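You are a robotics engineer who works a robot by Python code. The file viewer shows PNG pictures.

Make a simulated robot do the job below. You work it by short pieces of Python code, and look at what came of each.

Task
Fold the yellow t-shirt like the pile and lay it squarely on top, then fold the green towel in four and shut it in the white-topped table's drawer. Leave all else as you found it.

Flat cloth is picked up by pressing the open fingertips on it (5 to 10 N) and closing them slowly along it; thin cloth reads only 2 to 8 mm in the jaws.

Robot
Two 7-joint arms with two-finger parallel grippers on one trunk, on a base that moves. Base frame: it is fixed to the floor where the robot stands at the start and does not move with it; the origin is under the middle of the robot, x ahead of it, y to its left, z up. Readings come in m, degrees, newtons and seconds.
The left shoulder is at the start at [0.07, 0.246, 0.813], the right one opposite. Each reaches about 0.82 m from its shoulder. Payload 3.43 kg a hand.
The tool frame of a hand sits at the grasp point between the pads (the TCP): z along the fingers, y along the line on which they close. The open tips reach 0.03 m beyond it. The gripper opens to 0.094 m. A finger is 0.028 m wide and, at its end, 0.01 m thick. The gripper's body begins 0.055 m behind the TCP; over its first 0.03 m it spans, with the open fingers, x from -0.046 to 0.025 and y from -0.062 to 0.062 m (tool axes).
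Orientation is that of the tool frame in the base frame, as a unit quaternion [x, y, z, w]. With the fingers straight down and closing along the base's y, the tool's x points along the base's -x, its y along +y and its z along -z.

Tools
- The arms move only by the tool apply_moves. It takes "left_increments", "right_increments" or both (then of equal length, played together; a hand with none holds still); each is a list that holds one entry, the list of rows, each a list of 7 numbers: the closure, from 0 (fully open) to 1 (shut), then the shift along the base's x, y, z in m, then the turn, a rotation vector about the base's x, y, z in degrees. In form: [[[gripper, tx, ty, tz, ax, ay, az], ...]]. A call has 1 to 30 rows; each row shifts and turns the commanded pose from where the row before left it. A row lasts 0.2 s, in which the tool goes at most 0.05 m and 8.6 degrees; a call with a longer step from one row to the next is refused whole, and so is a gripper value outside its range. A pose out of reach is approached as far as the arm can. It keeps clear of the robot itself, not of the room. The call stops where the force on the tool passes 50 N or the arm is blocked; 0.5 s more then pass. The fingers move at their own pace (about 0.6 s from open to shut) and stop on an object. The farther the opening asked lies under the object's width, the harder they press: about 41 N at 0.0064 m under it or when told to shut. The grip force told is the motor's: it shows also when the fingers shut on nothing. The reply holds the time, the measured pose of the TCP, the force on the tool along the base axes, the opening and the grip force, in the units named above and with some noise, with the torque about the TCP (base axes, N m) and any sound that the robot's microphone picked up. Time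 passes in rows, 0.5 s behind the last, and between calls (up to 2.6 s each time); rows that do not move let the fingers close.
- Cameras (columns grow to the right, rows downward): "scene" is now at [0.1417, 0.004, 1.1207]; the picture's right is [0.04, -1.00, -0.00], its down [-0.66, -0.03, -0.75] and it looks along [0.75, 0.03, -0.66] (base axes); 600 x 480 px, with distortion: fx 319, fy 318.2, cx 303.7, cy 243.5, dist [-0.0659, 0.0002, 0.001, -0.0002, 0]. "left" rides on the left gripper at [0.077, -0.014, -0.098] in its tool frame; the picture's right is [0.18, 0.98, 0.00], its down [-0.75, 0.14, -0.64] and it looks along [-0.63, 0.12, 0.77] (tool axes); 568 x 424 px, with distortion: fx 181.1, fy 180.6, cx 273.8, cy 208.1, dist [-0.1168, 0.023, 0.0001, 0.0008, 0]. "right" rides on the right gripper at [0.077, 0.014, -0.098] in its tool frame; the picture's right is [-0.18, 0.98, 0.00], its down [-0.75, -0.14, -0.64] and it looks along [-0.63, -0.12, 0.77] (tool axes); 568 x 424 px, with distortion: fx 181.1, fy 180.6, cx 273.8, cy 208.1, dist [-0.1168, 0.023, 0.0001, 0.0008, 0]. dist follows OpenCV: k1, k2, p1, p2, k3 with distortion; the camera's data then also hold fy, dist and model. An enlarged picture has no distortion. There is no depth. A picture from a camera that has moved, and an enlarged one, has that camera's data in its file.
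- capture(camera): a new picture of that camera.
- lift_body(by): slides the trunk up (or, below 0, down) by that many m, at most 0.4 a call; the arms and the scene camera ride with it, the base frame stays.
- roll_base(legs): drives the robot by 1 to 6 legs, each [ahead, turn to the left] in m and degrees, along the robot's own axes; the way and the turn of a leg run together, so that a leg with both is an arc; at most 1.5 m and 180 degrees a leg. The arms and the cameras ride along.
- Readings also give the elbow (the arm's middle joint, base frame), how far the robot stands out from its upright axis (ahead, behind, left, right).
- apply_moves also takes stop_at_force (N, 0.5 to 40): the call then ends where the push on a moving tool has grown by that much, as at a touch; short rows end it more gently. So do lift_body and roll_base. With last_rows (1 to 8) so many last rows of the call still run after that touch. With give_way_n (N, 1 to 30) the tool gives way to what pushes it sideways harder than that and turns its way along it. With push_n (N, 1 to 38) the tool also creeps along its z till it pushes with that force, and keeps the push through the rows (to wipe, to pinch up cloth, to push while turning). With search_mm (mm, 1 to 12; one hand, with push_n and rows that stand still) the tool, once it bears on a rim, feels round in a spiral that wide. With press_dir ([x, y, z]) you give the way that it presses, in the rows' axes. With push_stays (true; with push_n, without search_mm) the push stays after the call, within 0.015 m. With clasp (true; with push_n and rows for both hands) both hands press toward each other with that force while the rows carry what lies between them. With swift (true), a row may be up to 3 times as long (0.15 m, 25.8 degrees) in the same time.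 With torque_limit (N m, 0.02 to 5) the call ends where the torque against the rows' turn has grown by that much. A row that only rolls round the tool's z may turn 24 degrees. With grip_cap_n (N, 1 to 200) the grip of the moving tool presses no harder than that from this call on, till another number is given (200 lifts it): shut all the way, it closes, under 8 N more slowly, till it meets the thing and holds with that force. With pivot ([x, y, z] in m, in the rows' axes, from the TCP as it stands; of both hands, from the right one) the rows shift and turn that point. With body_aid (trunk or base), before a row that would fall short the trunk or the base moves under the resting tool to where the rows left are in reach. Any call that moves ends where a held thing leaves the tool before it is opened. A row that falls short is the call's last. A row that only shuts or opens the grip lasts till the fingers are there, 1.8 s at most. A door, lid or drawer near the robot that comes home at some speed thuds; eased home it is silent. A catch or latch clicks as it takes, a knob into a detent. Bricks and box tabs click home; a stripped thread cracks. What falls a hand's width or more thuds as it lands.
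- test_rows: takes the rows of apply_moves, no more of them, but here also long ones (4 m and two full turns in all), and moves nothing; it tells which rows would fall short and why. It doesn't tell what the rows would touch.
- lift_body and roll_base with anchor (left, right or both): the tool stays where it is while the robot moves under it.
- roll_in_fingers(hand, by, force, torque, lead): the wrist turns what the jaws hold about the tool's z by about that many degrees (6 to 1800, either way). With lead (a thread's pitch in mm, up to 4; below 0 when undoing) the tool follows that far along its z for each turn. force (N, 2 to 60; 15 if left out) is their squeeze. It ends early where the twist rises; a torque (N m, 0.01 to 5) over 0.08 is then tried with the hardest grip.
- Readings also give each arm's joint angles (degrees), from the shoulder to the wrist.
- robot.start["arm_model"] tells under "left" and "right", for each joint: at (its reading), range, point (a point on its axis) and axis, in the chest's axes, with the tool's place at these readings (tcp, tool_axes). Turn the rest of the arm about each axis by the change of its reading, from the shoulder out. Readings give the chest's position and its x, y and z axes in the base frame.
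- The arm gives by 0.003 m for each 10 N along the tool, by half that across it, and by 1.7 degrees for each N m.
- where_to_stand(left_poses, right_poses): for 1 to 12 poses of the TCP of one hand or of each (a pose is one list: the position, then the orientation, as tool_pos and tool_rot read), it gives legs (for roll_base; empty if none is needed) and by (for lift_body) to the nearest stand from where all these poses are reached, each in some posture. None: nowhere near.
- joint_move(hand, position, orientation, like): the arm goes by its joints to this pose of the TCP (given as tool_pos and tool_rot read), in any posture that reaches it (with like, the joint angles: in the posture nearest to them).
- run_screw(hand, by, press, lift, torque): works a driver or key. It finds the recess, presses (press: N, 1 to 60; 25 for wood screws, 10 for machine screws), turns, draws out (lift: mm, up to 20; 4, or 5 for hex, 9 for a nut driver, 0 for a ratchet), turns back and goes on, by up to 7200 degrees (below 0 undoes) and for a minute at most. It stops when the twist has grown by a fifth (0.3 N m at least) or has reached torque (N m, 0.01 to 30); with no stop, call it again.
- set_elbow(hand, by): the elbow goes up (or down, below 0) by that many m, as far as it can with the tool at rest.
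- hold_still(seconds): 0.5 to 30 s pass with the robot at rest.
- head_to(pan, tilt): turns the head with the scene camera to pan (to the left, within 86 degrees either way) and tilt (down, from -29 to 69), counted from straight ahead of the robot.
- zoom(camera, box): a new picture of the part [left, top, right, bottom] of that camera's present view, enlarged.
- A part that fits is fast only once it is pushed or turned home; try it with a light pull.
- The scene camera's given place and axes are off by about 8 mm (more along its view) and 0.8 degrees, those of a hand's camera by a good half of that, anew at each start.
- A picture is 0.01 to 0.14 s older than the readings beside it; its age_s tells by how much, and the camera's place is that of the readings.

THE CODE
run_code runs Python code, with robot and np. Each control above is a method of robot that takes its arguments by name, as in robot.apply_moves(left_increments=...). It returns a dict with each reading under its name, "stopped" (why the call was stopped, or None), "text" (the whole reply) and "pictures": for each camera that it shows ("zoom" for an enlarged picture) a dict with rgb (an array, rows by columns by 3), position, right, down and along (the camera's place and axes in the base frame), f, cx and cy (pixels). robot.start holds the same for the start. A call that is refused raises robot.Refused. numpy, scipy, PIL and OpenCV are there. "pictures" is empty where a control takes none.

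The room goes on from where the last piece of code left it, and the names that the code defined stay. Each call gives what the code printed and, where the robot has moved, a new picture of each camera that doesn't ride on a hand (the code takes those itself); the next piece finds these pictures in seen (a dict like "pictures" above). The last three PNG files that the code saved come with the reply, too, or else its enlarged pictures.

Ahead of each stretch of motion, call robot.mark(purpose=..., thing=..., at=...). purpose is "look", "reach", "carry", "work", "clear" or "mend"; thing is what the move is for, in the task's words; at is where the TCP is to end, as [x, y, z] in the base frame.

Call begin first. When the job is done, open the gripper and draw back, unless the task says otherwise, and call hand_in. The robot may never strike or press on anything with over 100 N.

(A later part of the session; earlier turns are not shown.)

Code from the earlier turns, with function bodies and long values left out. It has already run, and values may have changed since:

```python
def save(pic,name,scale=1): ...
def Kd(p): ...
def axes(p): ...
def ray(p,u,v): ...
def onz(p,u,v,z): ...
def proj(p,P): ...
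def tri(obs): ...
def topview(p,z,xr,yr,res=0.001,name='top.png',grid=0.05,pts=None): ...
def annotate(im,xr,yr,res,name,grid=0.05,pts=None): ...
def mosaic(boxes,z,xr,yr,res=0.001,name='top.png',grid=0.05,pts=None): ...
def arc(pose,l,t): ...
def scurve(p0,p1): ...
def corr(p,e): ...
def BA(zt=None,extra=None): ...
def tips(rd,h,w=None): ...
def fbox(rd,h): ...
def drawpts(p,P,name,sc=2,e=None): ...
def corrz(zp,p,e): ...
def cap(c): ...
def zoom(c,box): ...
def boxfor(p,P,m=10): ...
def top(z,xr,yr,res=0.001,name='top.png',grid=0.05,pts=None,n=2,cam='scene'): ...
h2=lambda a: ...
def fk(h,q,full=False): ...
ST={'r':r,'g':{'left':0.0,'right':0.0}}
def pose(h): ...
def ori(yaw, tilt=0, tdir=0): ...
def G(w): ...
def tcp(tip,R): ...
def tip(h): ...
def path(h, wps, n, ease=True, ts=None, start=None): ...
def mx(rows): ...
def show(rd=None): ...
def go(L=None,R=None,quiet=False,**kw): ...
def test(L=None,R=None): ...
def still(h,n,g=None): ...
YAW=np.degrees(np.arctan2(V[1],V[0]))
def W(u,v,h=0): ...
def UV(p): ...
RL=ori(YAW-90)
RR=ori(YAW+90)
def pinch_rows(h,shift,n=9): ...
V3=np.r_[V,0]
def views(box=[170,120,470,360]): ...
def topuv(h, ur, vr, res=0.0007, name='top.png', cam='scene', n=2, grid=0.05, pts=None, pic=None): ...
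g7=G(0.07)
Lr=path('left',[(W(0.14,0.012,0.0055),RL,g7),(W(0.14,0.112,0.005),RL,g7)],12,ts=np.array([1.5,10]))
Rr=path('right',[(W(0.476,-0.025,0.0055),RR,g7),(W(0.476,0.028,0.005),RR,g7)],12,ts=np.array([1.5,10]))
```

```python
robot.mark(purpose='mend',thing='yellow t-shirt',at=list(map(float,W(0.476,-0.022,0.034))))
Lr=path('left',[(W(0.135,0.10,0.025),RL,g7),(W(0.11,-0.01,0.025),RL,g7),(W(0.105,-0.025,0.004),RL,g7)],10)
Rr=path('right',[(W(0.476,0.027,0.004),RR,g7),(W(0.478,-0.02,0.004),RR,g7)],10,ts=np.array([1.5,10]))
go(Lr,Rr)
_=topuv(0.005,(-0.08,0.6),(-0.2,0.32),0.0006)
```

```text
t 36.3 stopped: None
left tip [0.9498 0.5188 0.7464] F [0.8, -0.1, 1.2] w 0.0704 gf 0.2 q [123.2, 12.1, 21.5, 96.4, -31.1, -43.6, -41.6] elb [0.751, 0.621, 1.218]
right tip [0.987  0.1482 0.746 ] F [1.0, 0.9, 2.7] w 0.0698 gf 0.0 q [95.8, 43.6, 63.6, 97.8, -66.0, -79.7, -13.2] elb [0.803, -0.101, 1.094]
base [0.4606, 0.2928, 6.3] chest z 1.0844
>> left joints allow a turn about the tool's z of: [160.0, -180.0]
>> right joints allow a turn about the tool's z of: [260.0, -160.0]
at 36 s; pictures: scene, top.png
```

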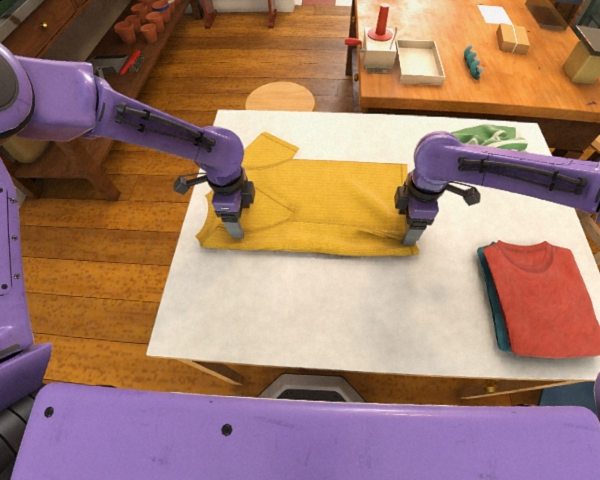

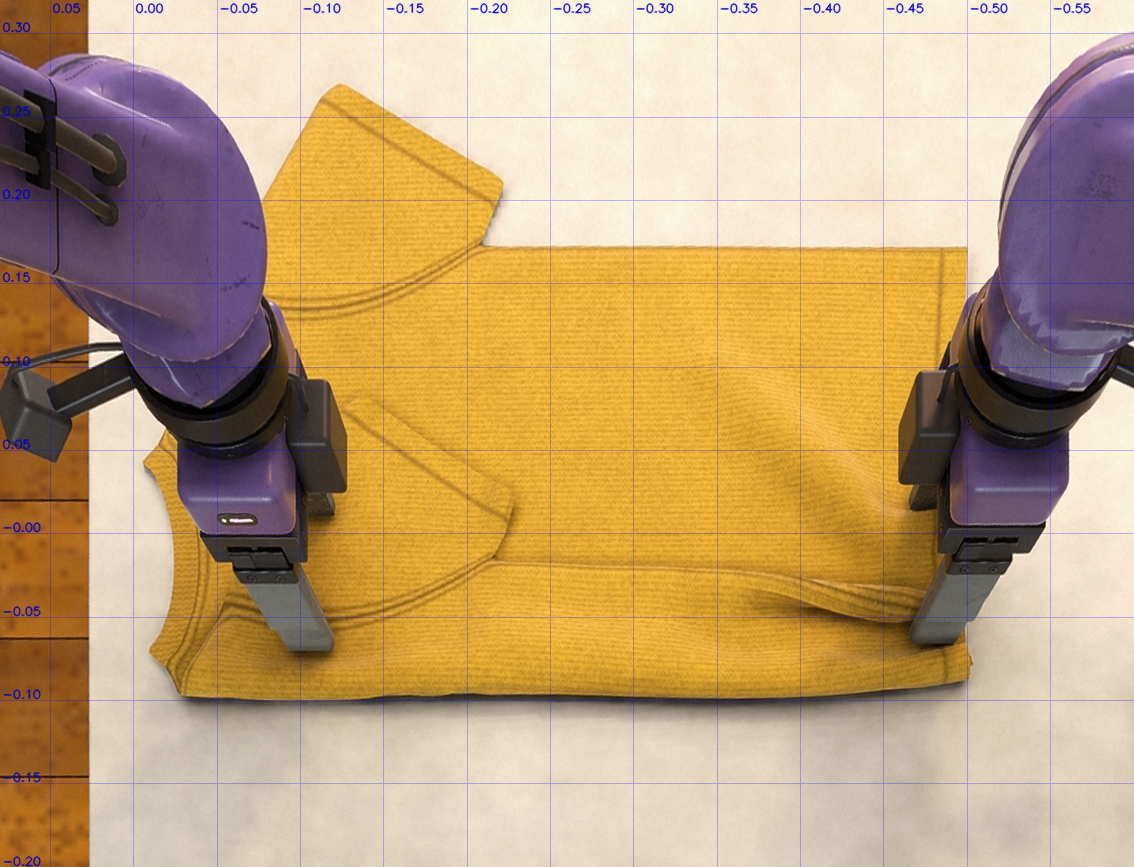

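```python
robot.mark(purpose='work',thing='yellow t-shirt',at=list(map(float,W(0.105,-0.145,0.034))))
Lr=path('left',[(W(0.105,-0.145,0.004),RL,g7)],12)
Rr=path('right',[(W(0.478,-0.142,0.004),RR,g7)],12)
go(Lr,Rr)
_=topuv(0.005,(-0.08,0.6),(-0.3,0.22),0.0006)
save(cap('right'),'r.png',1.5)
```

```text
t 39.1 stopped: None
left tip [0.8313 0.5086 0.7467] F [1.0, 0.3, 0.7] w 0.0702 gf 0.1 q [136.5, 6.3, 15.0, 123.8, -40.7, -23.6, -33.6] elb [0.72, 0.591, 1.273]
right tip [0.8644 0.137  0.7459] F [1.7, -0.1, 2.7] w 0.0698 gf 0.0 q [100.6, 56.3, 57.1, 125.8, -77.1, -79.5, 3.5] elb [0.761, -0.152, 1.101]
base [0.4606, 0.2928, 6.3] chest z 1.0832
>> left joints allow a turn about the tool's z of: [170.0, -160.0]
>> right joints allow a turn about the tool's z of: [170.0, -170.0]
at 39 s; pictures: scene, top.png, r.png
```

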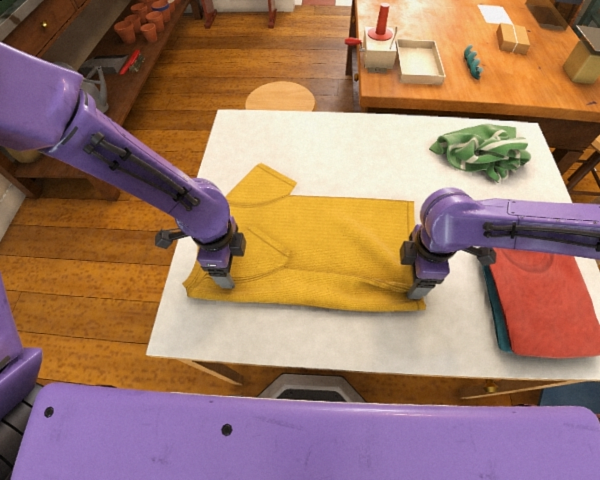

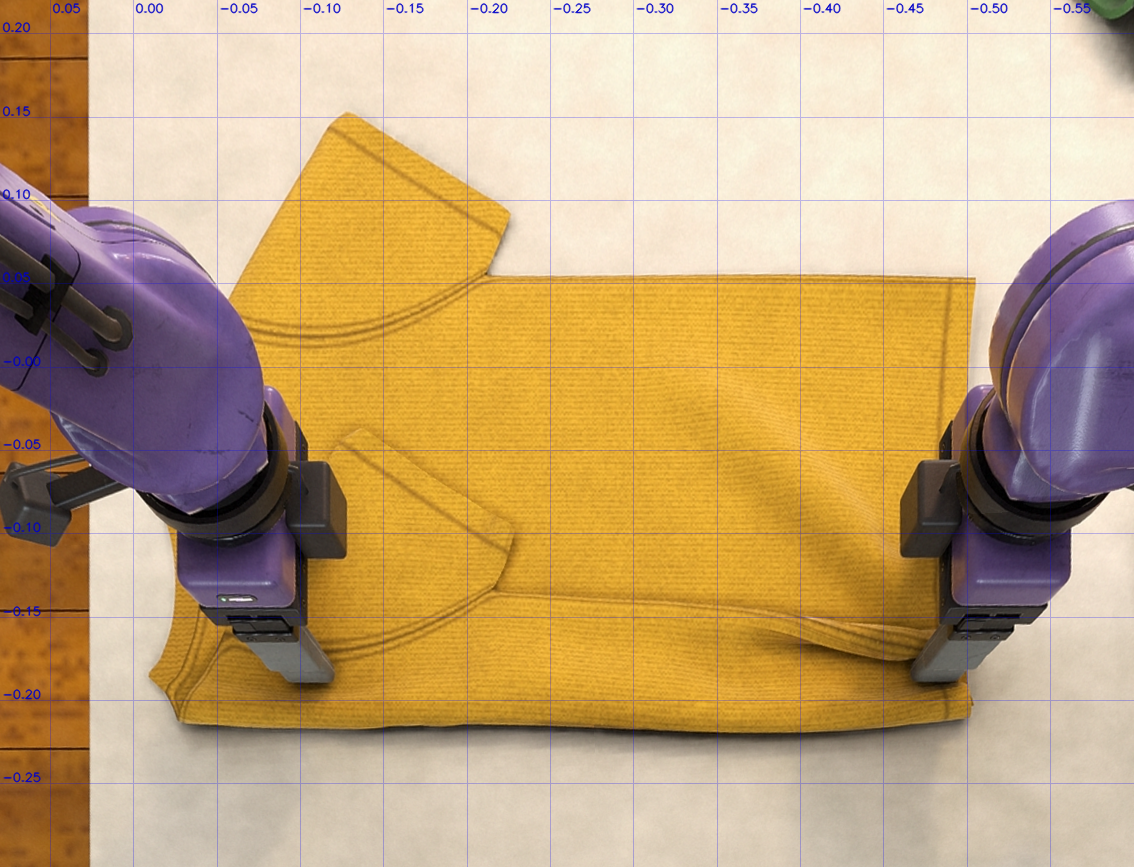

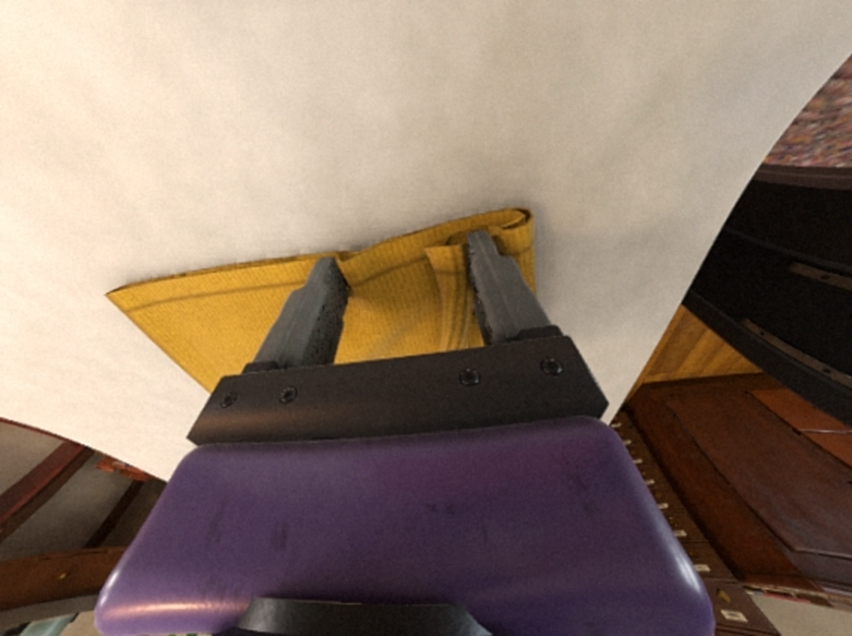

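```python
robot.mark(purpose='reach',thing='yellow t-shirt',at=list(map(float,W(0.148,0.105,0.031))))
wl,wr=0.046,0.041
Lr=path('left',[(W(0.107,-0.135,0.03),RL,g7),(W(0.145,0.085,0.035),RL,G(wl)),(W(0.148,0.105,0.007),RL,G(wl))],12,ts=np.array([1.5,8,10]))
Rr=path('right',[(W(0.478,-0.135,0.03),RR,g7),(W(0.484,0.012,0.032),RR,G(wr)),(W(0.485,0.025,0.007),RR,G(wr))],12,ts=np.array([1.5,8,10]))
go(Lr,Rr,quiet=True)
go(still('left',6),still('right',6),push_n=7)
views([170,130,470,330])
```

```text
t 43.4 stopped: None
left tip [1.0829 0.4868 0.7425] F [-0.2, 0.4, 6.6] w 0.0463 gf 0.1 q [100.6, 0.8, 29.4, 47.9, -15.5, -69.6, -47.6] elb [0.793, 0.565, 1.112]
right tip [1.0319 0.1445 0.7438] F [0.2, -1.3, 7.2] w 0.0409 gf 0.0 q [93.6, 38.9, 65.3, 85.9, -62.8, -80.2, -20.4] elb [0.815, -0.08, 1.087]
base [0.4606, 0.2928, 6.3] chest z 1.0838
>> left joints allow a turn about the tool's z of: [140.0, -240.0]
>> right joints allow a turn about the tool's z of: [260.0, -150.0]
at 43 s; pictures: scene, l.png, r.png, z.png
```

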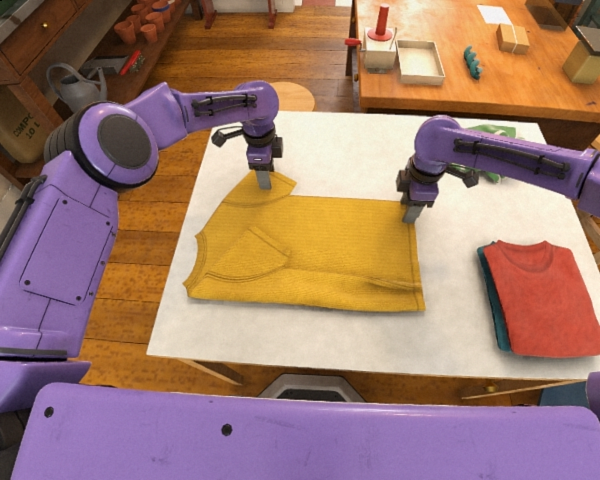

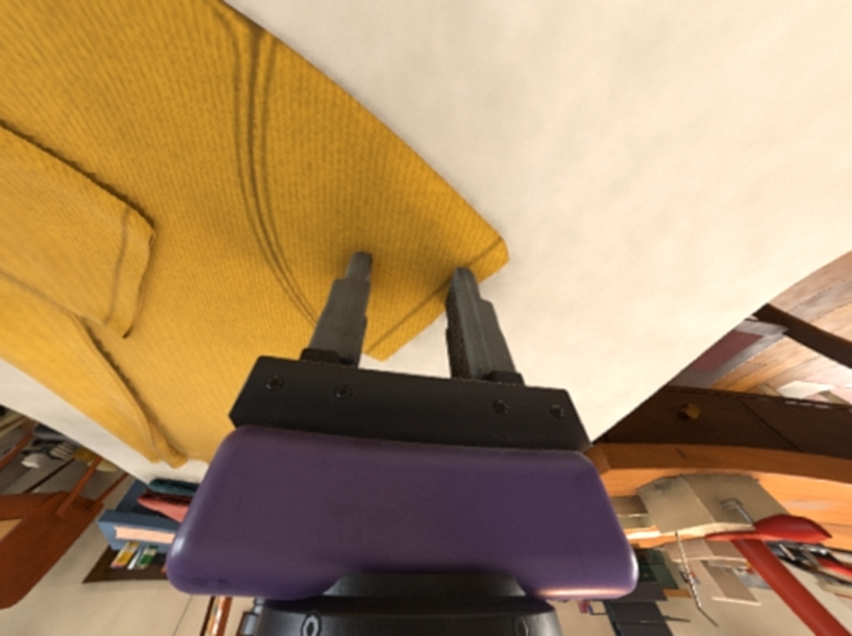

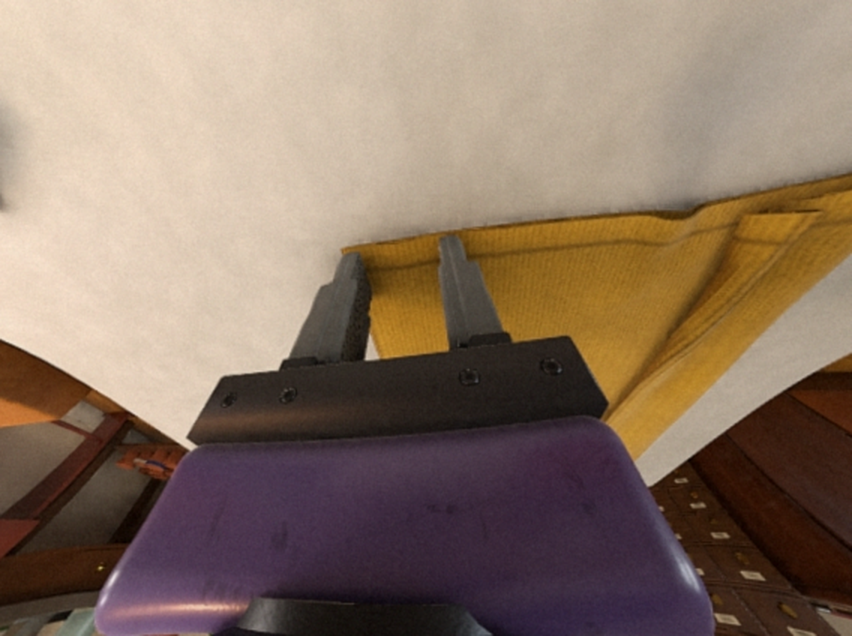

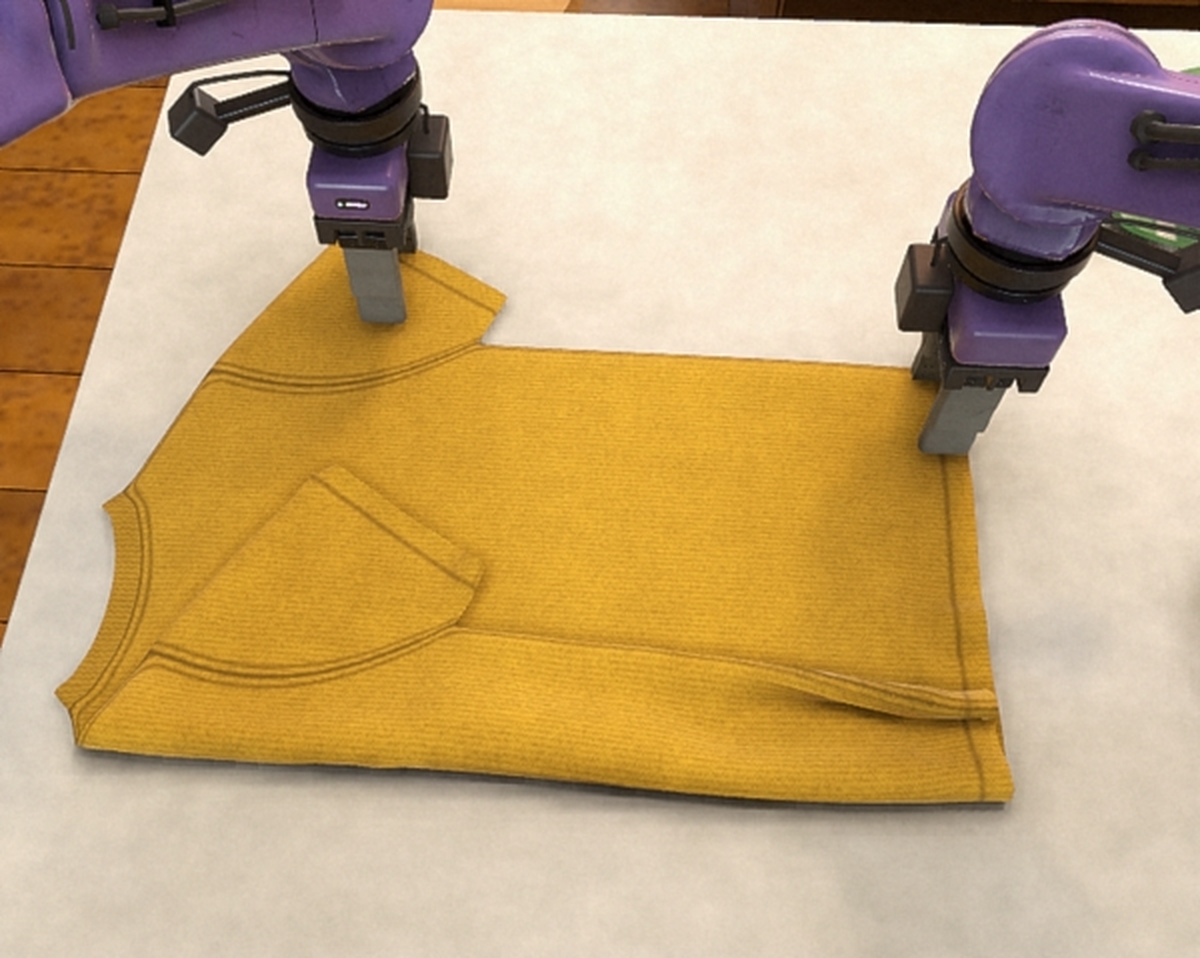

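```python
def pinch_rows(h,shift,n=8,lead=1):
    g0=ST['g'][h]; s=np.array(shift,float)/n; rows=[]
    for i in range(n+lead+2):
        g=g0+(1-g0)*np.clip(i+1-lead,0,n)/n
        rows.append([float(g),*map(float,s if i<n else s*0),0,0,0])
    return rows
go(pinch_rows('left',-V3*0.021),pinch_rows('right',-V3*0.019),push_n=7)
print(UV(tip('left')),UV(tip('right')))
if min(ST['r']['left_grip_width'],ST['r']['right_grip_width'])>0.0015:
    robot.mark(purpose='work',thing='yellow t-shirt',at=list(map(float,W(0.148,-0.12,0.047))))
    Lr=path('left',[(W(0.148,0.065,0.04),RL,1),(W(0.148,0.015,0.074),RL,1),(W(0.148,-0.05,0.078),RL,1)],10)
    Rr=path('right',[(W(0.485,0.002,0.013),RR,1),(W(0.485,-0.014,0.025),RR,1),(W(0.485,-0.032,0.028),RR,1)],10)
    go(Lr,Rr)
_=topuv(0.005,(-0.08,0.6),(-0.3,0.22),0.0006)
save(cap('left'),'l.png',1.5);save(cap('right'),'r.png',1.5)
```

```text
t 50.8 stopped: None
left tip [1.0625 0.4854 0.7424] F [-0.4, -0.1, 7.4] w 0.0032 gf 41.2 q [105.4, 2.4, 28.0, 58.1, -17.5, -63.9, -46.1] elb [0.789, 0.573, 1.135]
right tip [1.0129 0.1433 0.7439] F [1.6, 0.7, 6.3] w 0.0043 gf 13.8 q [95.3, 41.3, 63.6, 91.4, -64.3, -78.9, -17.5] elb [0.809, -0.091, 1.092]
base [0.4606, 0.2928, 6.3] chest z 1.0837
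>> left joints allow a turn about the tool's z of: [140.0, -240.0]
>> right joints allow a turn about the tool's z of: [260.0, -160.0]
[0.1478 0.0843] [0.4846 0.0059]
t 53.3 stopped: None
left tip [0.928  0.4742 0.8163] F [0.2, 0.1, -0.2] w 0.0032 gf 41.2 q [135.2, 8.4, 24.8, 103.7, -22.6, -49.3, -37.9] elb [0.722, 0.598, 1.269]
right tip [0.9745 0.1394 0.7664] F [0.7, 0.4, 0.0] w 0.0043 gf 14.4 q [100.8, 46.5, 61.1, 102.6, -63.8, -80.7, -12.3] elb [0.793, -0.114, 1.111]
base [0.4606, 0.2928, 6.3] chest z 1.0837
>> left joints allow a turn about the tool's z of: [170.0, -120.0]
>> right joints allow a turn about the tool's z of: [260.0, -160.0]
at 54 s; pictures: scene, top.png, l.png, r.png
```

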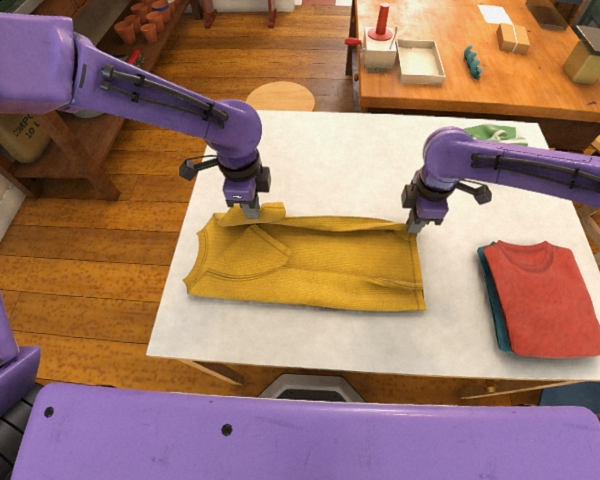

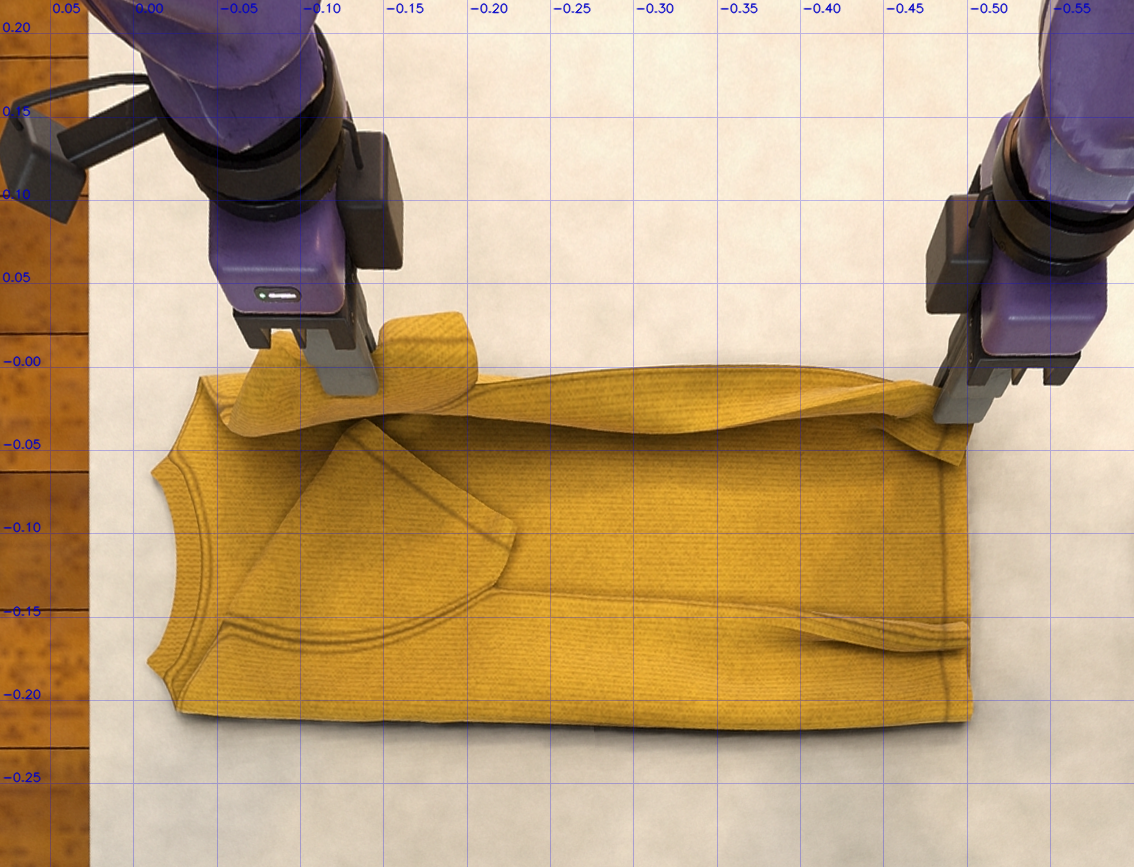

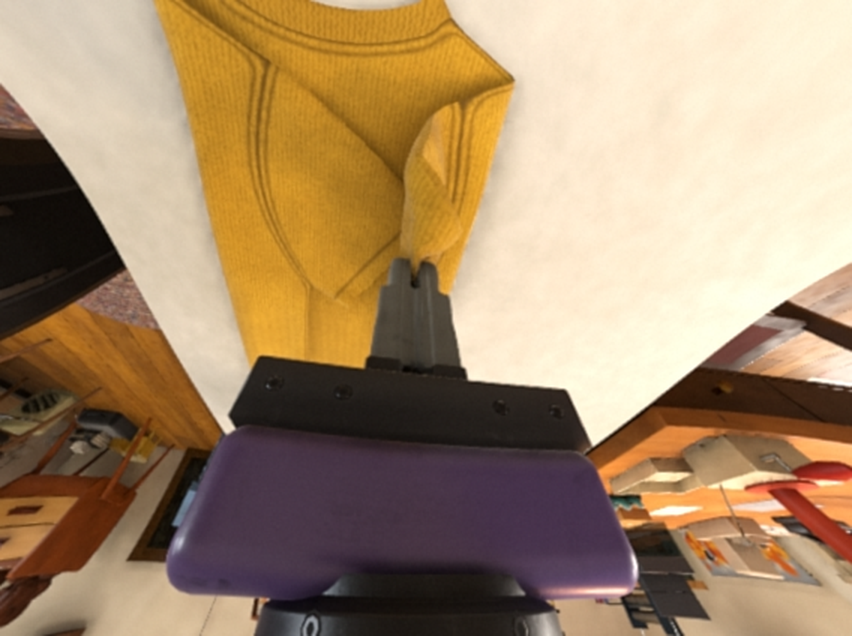

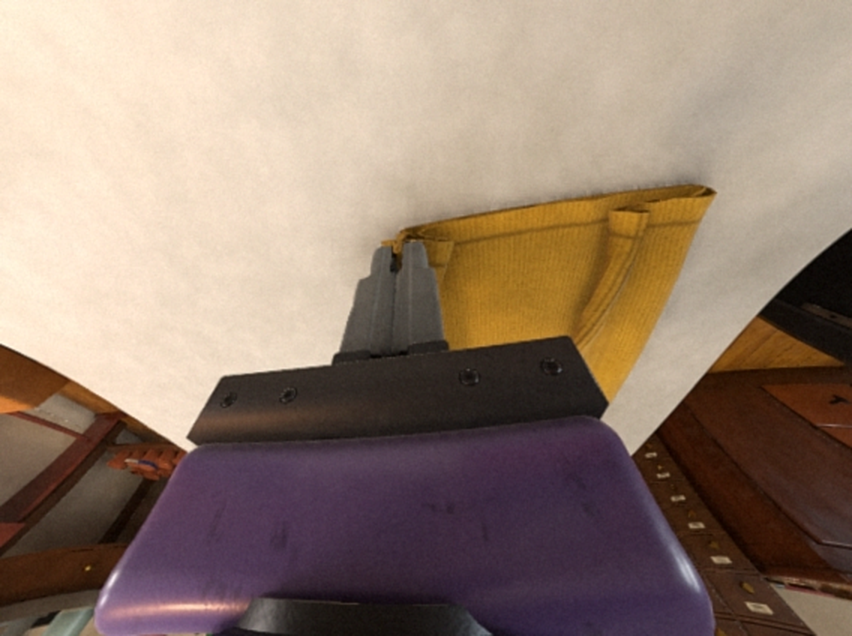

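```python
save(zoom('right',[230,130,330,200]),'r.png',1.6)
save(zoom('scene',[370,195,440,255]),'z.png',1.6)
```

```text
at 54 s; pictures: r.png, z.png
```

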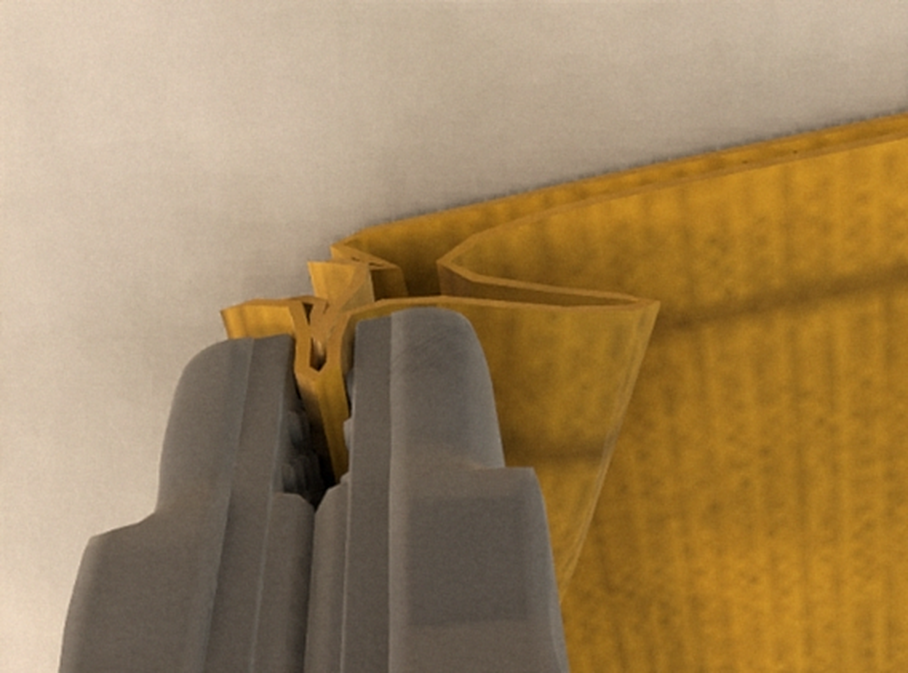

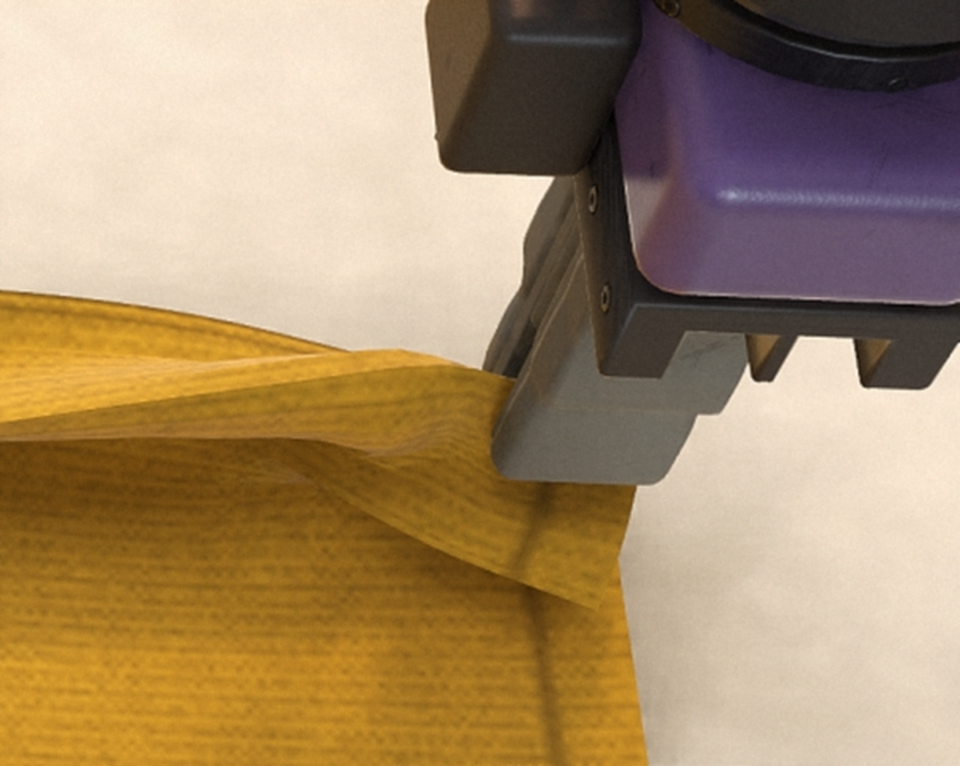

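```python
Lr=path('left',[(W(0.148,-0.085,0.06),RL,1),(W(0.148,-0.108,0.03),RL,1)],7)
Rr=path('right',[(W(0.485,-0.045,0.046),RR,1),(W(0.485,-0.068,0.03),RR,1)],7)
go(Lr,Rr)
_=topuv(0.005,(-0.08,0.6),(-0.3,0.12),0.0006)
save(cap('left'),'l.png',1.5);save(zoom('right',[200,110,340,210]),'r.png',1.6)
```

```text
t 55.5 stopped: None
left tip [0.8711 0.4682 0.7721] F [-0.2, -0.1, 0.2] w 0.0032 gf 40.8 q [135.9, 4.6, 22.0, 115.4, -31.0, -34.4, -33.6] elb [0.723, 0.579, 1.272]
right tip [0.9391 0.1363 0.7719] F [0.4, 0.7, 0.6] w 0.0043 gf 13.7 q [102.7, 50.8, 60.2, 111.4, -66.1, -81.6, -6.8] elb [0.779, -0.131, 1.114]
base [0.4607, 0.2928, 6.3] chest z 1.0833
>> left joints allow a turn about the tool's z of: [170.0, -110.0]
>> right joints allow a turn about the tool's z of: [270.0, -170.0]
at 56 s; pictures: scene, top.png, l.png, r.png
```

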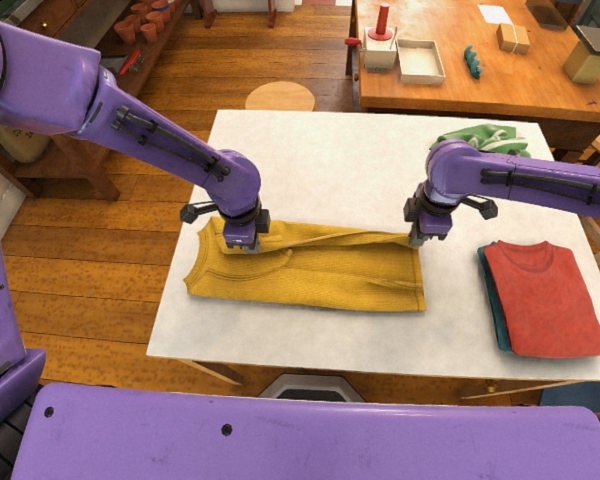

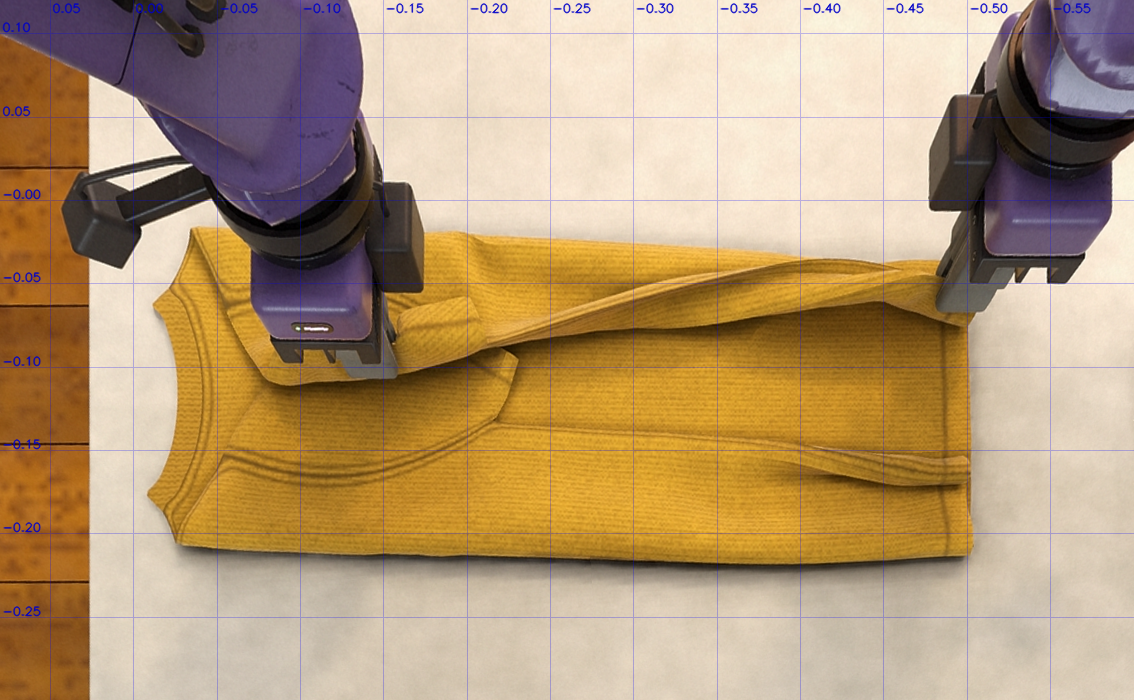

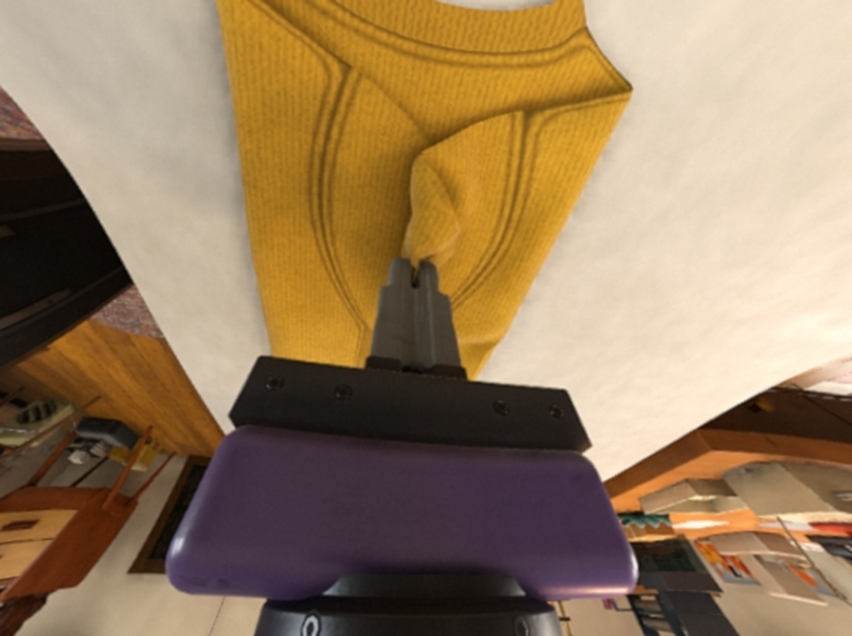

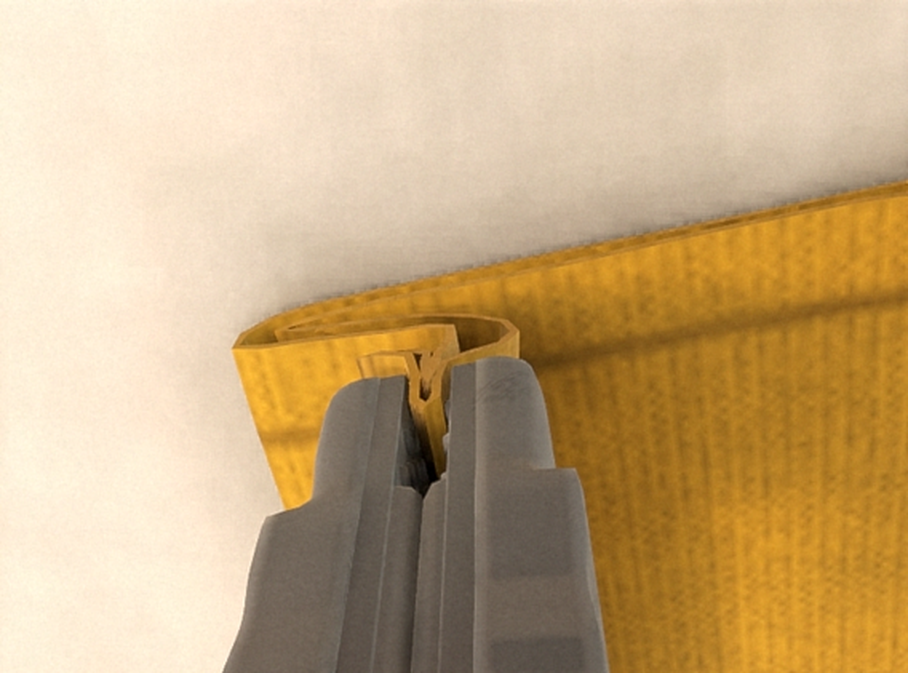

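```python
Lr=path('left',[(W(0.148,-0.114,0.015),RL,1)],3)
Rr=path('right',[(W(0.485,-0.060,0.015),RR,1)],3)
go(Lr,Rr,quiet=True)
RLt=ori(YAW-90,10,YAW+180); RRt=ori(YAW+90,10,YAW+180)
def padc(u,v,h,w,t=10): return W(u,v-w/2*np.cos(np.radians(t)),h+w/2*np.sin(np.radians(t)))
robot.mark(purpose='clear',thing='yellow t-shirt',at=list(map(float,W(0.145,-0.21,0.045))))
w_=0.06
Lr=path('left',[(padc(0.146,-0.080,0.017,w_),RLt,G(w_)),(padc(0.143,-0.080,0.0095,w_),RLt,G(w_))],6,ts=np.array([4,6]),ease=False)
Rr=path('right',[(padc(0.485,-0.042,0.017,0.05),RRt,G(0.05)),(padc(0.485,-0.044,0.011,0.05),RRt,G(0.05))],6,ts=np.array([4,6]),ease=False)
go(Lr,Rr)
save(zoom('left',[180,90,340,220]),'l.png',1.6);save(zoom('right',[200,110,340,210]),'r.png',1.6); save(zoom('scene',[170,180,450,330]),'z.png',2)
```

```text
t 58.4 stopped: None
left tip [0.8693 0.4742 0.7568] F [-0.2, -0.5, 0.2] w 0.0599 gf 0.0 q [128.2, 9.2, 24.1, 106.8, -23.0, -48.2, -37.3] elb [0.742, 0.604, 1.238]
right tip [0.9394 0.1368 0.7567] F [0.9, -0.2, 0.4] w 0.0502 gf 0.0 q [100.2, 45.7, 60.1, 101.7, -53.9, -85.8, -13.6] elb [0.796, -0.111, 1.106]
base [0.4606, 0.2928, 6.3] chest z 1.0815
>> left joints allow a turn about the tool's z of: [170.0, -130.0]
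>> right joints allow a turn about the tool's z of: [260.0, -170.0]
at 58 s; pictures: scene, l.png, r.png, z.png
```

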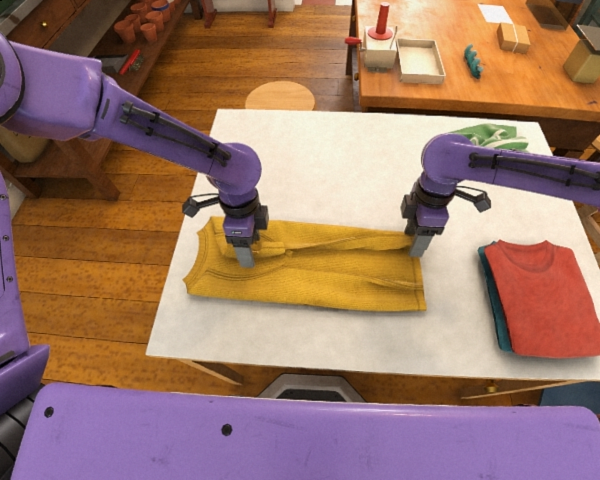

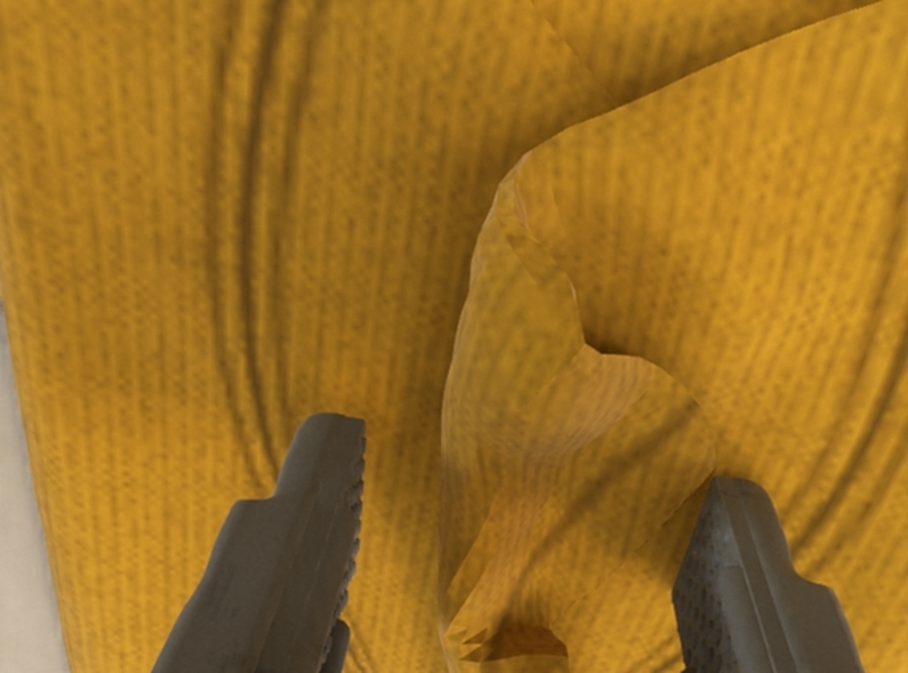

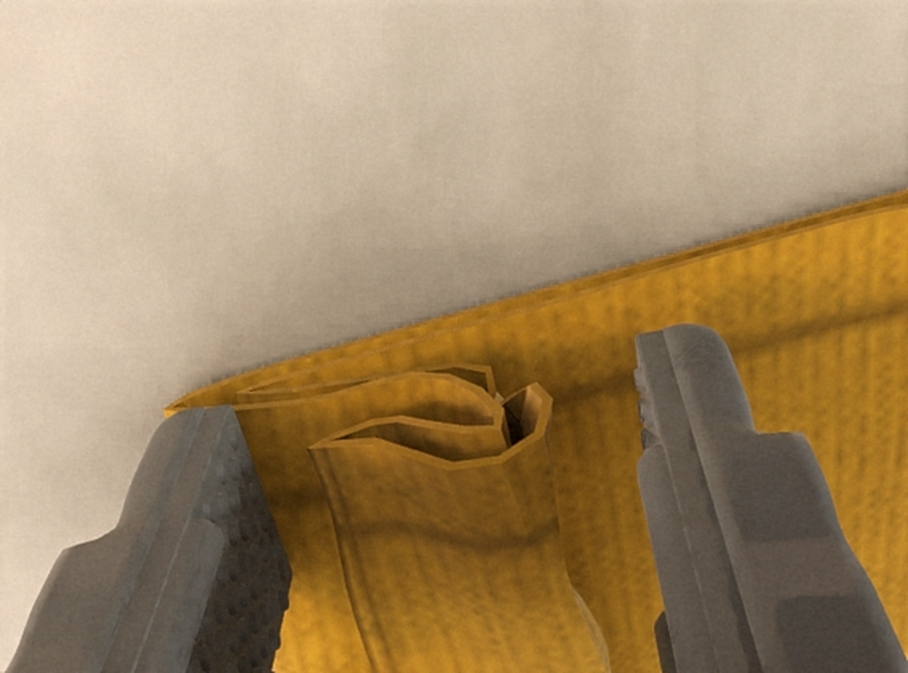

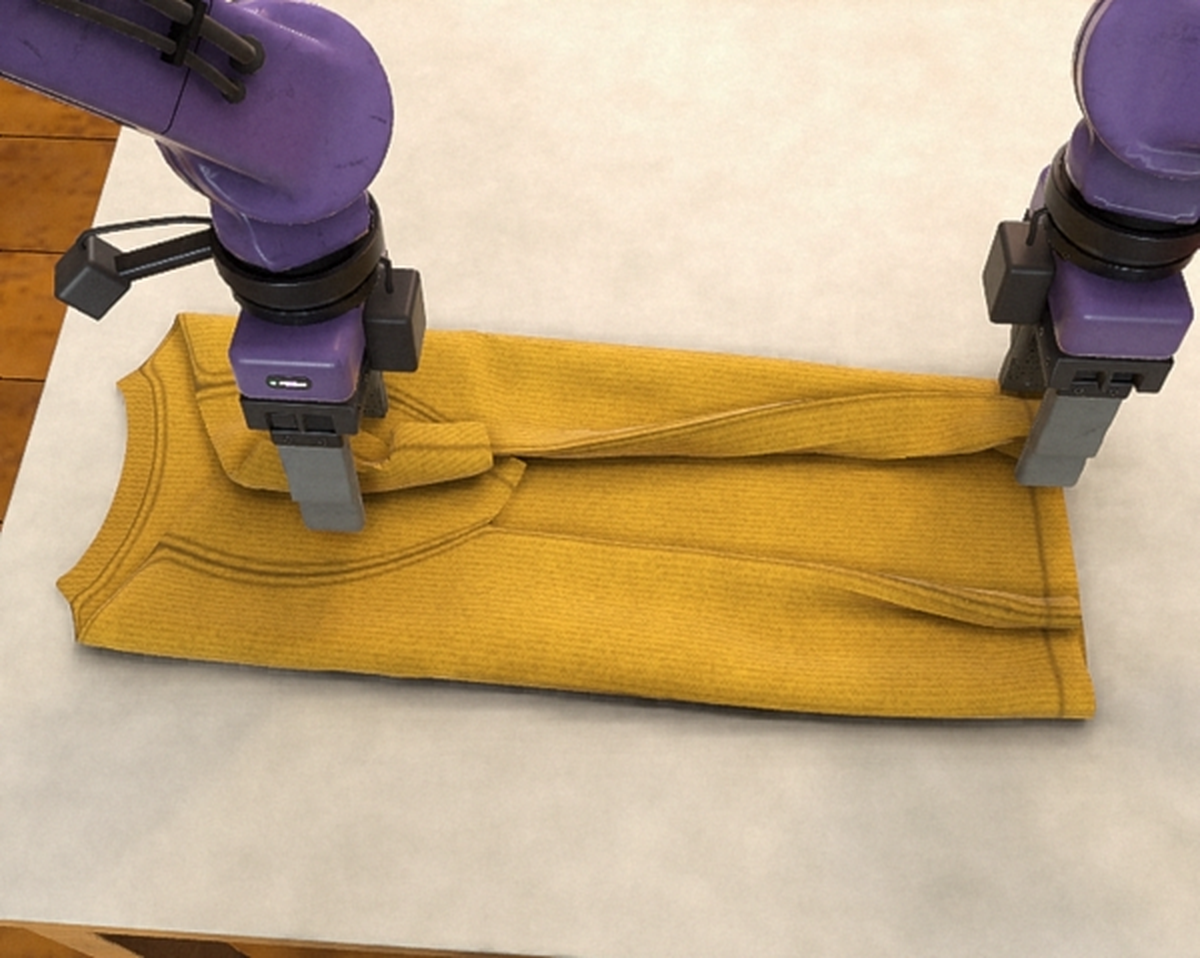

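```python
robot.mark(purpose='work',thing='yellow t-shirt',at=list(map(float,W(0.143,-0.215,0.045))))
Lr=path('left',[(padc(0.143,-0.185,0.0098,w_),RLt,G(w_))],12)
Rr=path('right',[(padc(0.485,-0.06,0.0095,0.05),RRt,G(0.05)),(padc(0.483,-0.122,0.008,0.05),RRt,G(0.05))],12)
go(Lr,Rr)
save(cap('left'),'l.png',1.5);save(zoom('right',[170,90,370,230]),'r.png',1.6); _=topuv(0.005,(-0.08,0.6),(-0.3,0.12),0.0006)
```

```text
t 61.2 stopped: None
left tip [0.7639 0.4642 0.7566] F [0.4, 0.2, 0.8] w 0.0601 gf 0.3 q [137.3, 5.1, 22.3, 128.6, -29.7, -31.5, -32.2] elb [0.718, 0.581, 1.278]
right tip [0.8605 0.132  0.7549] F [1.2, 0.4, 0.5] w 0.0502 gf 0.2 q [102.3, 53.8, 56.8, 119.2, -60.9, -83.7, -3.7] elb [0.769, -0.143, 1.109]
base [0.4606, 0.2928, 6.3] chest z 1.0835
>> left joints allow a turn about the tool's z of: [180.0, -120.0]
>> right joints allow a turn about the tool's z of: [260.0, -170.0]
at 63 s; pictures: scene, l.png, r.png, top.png
```

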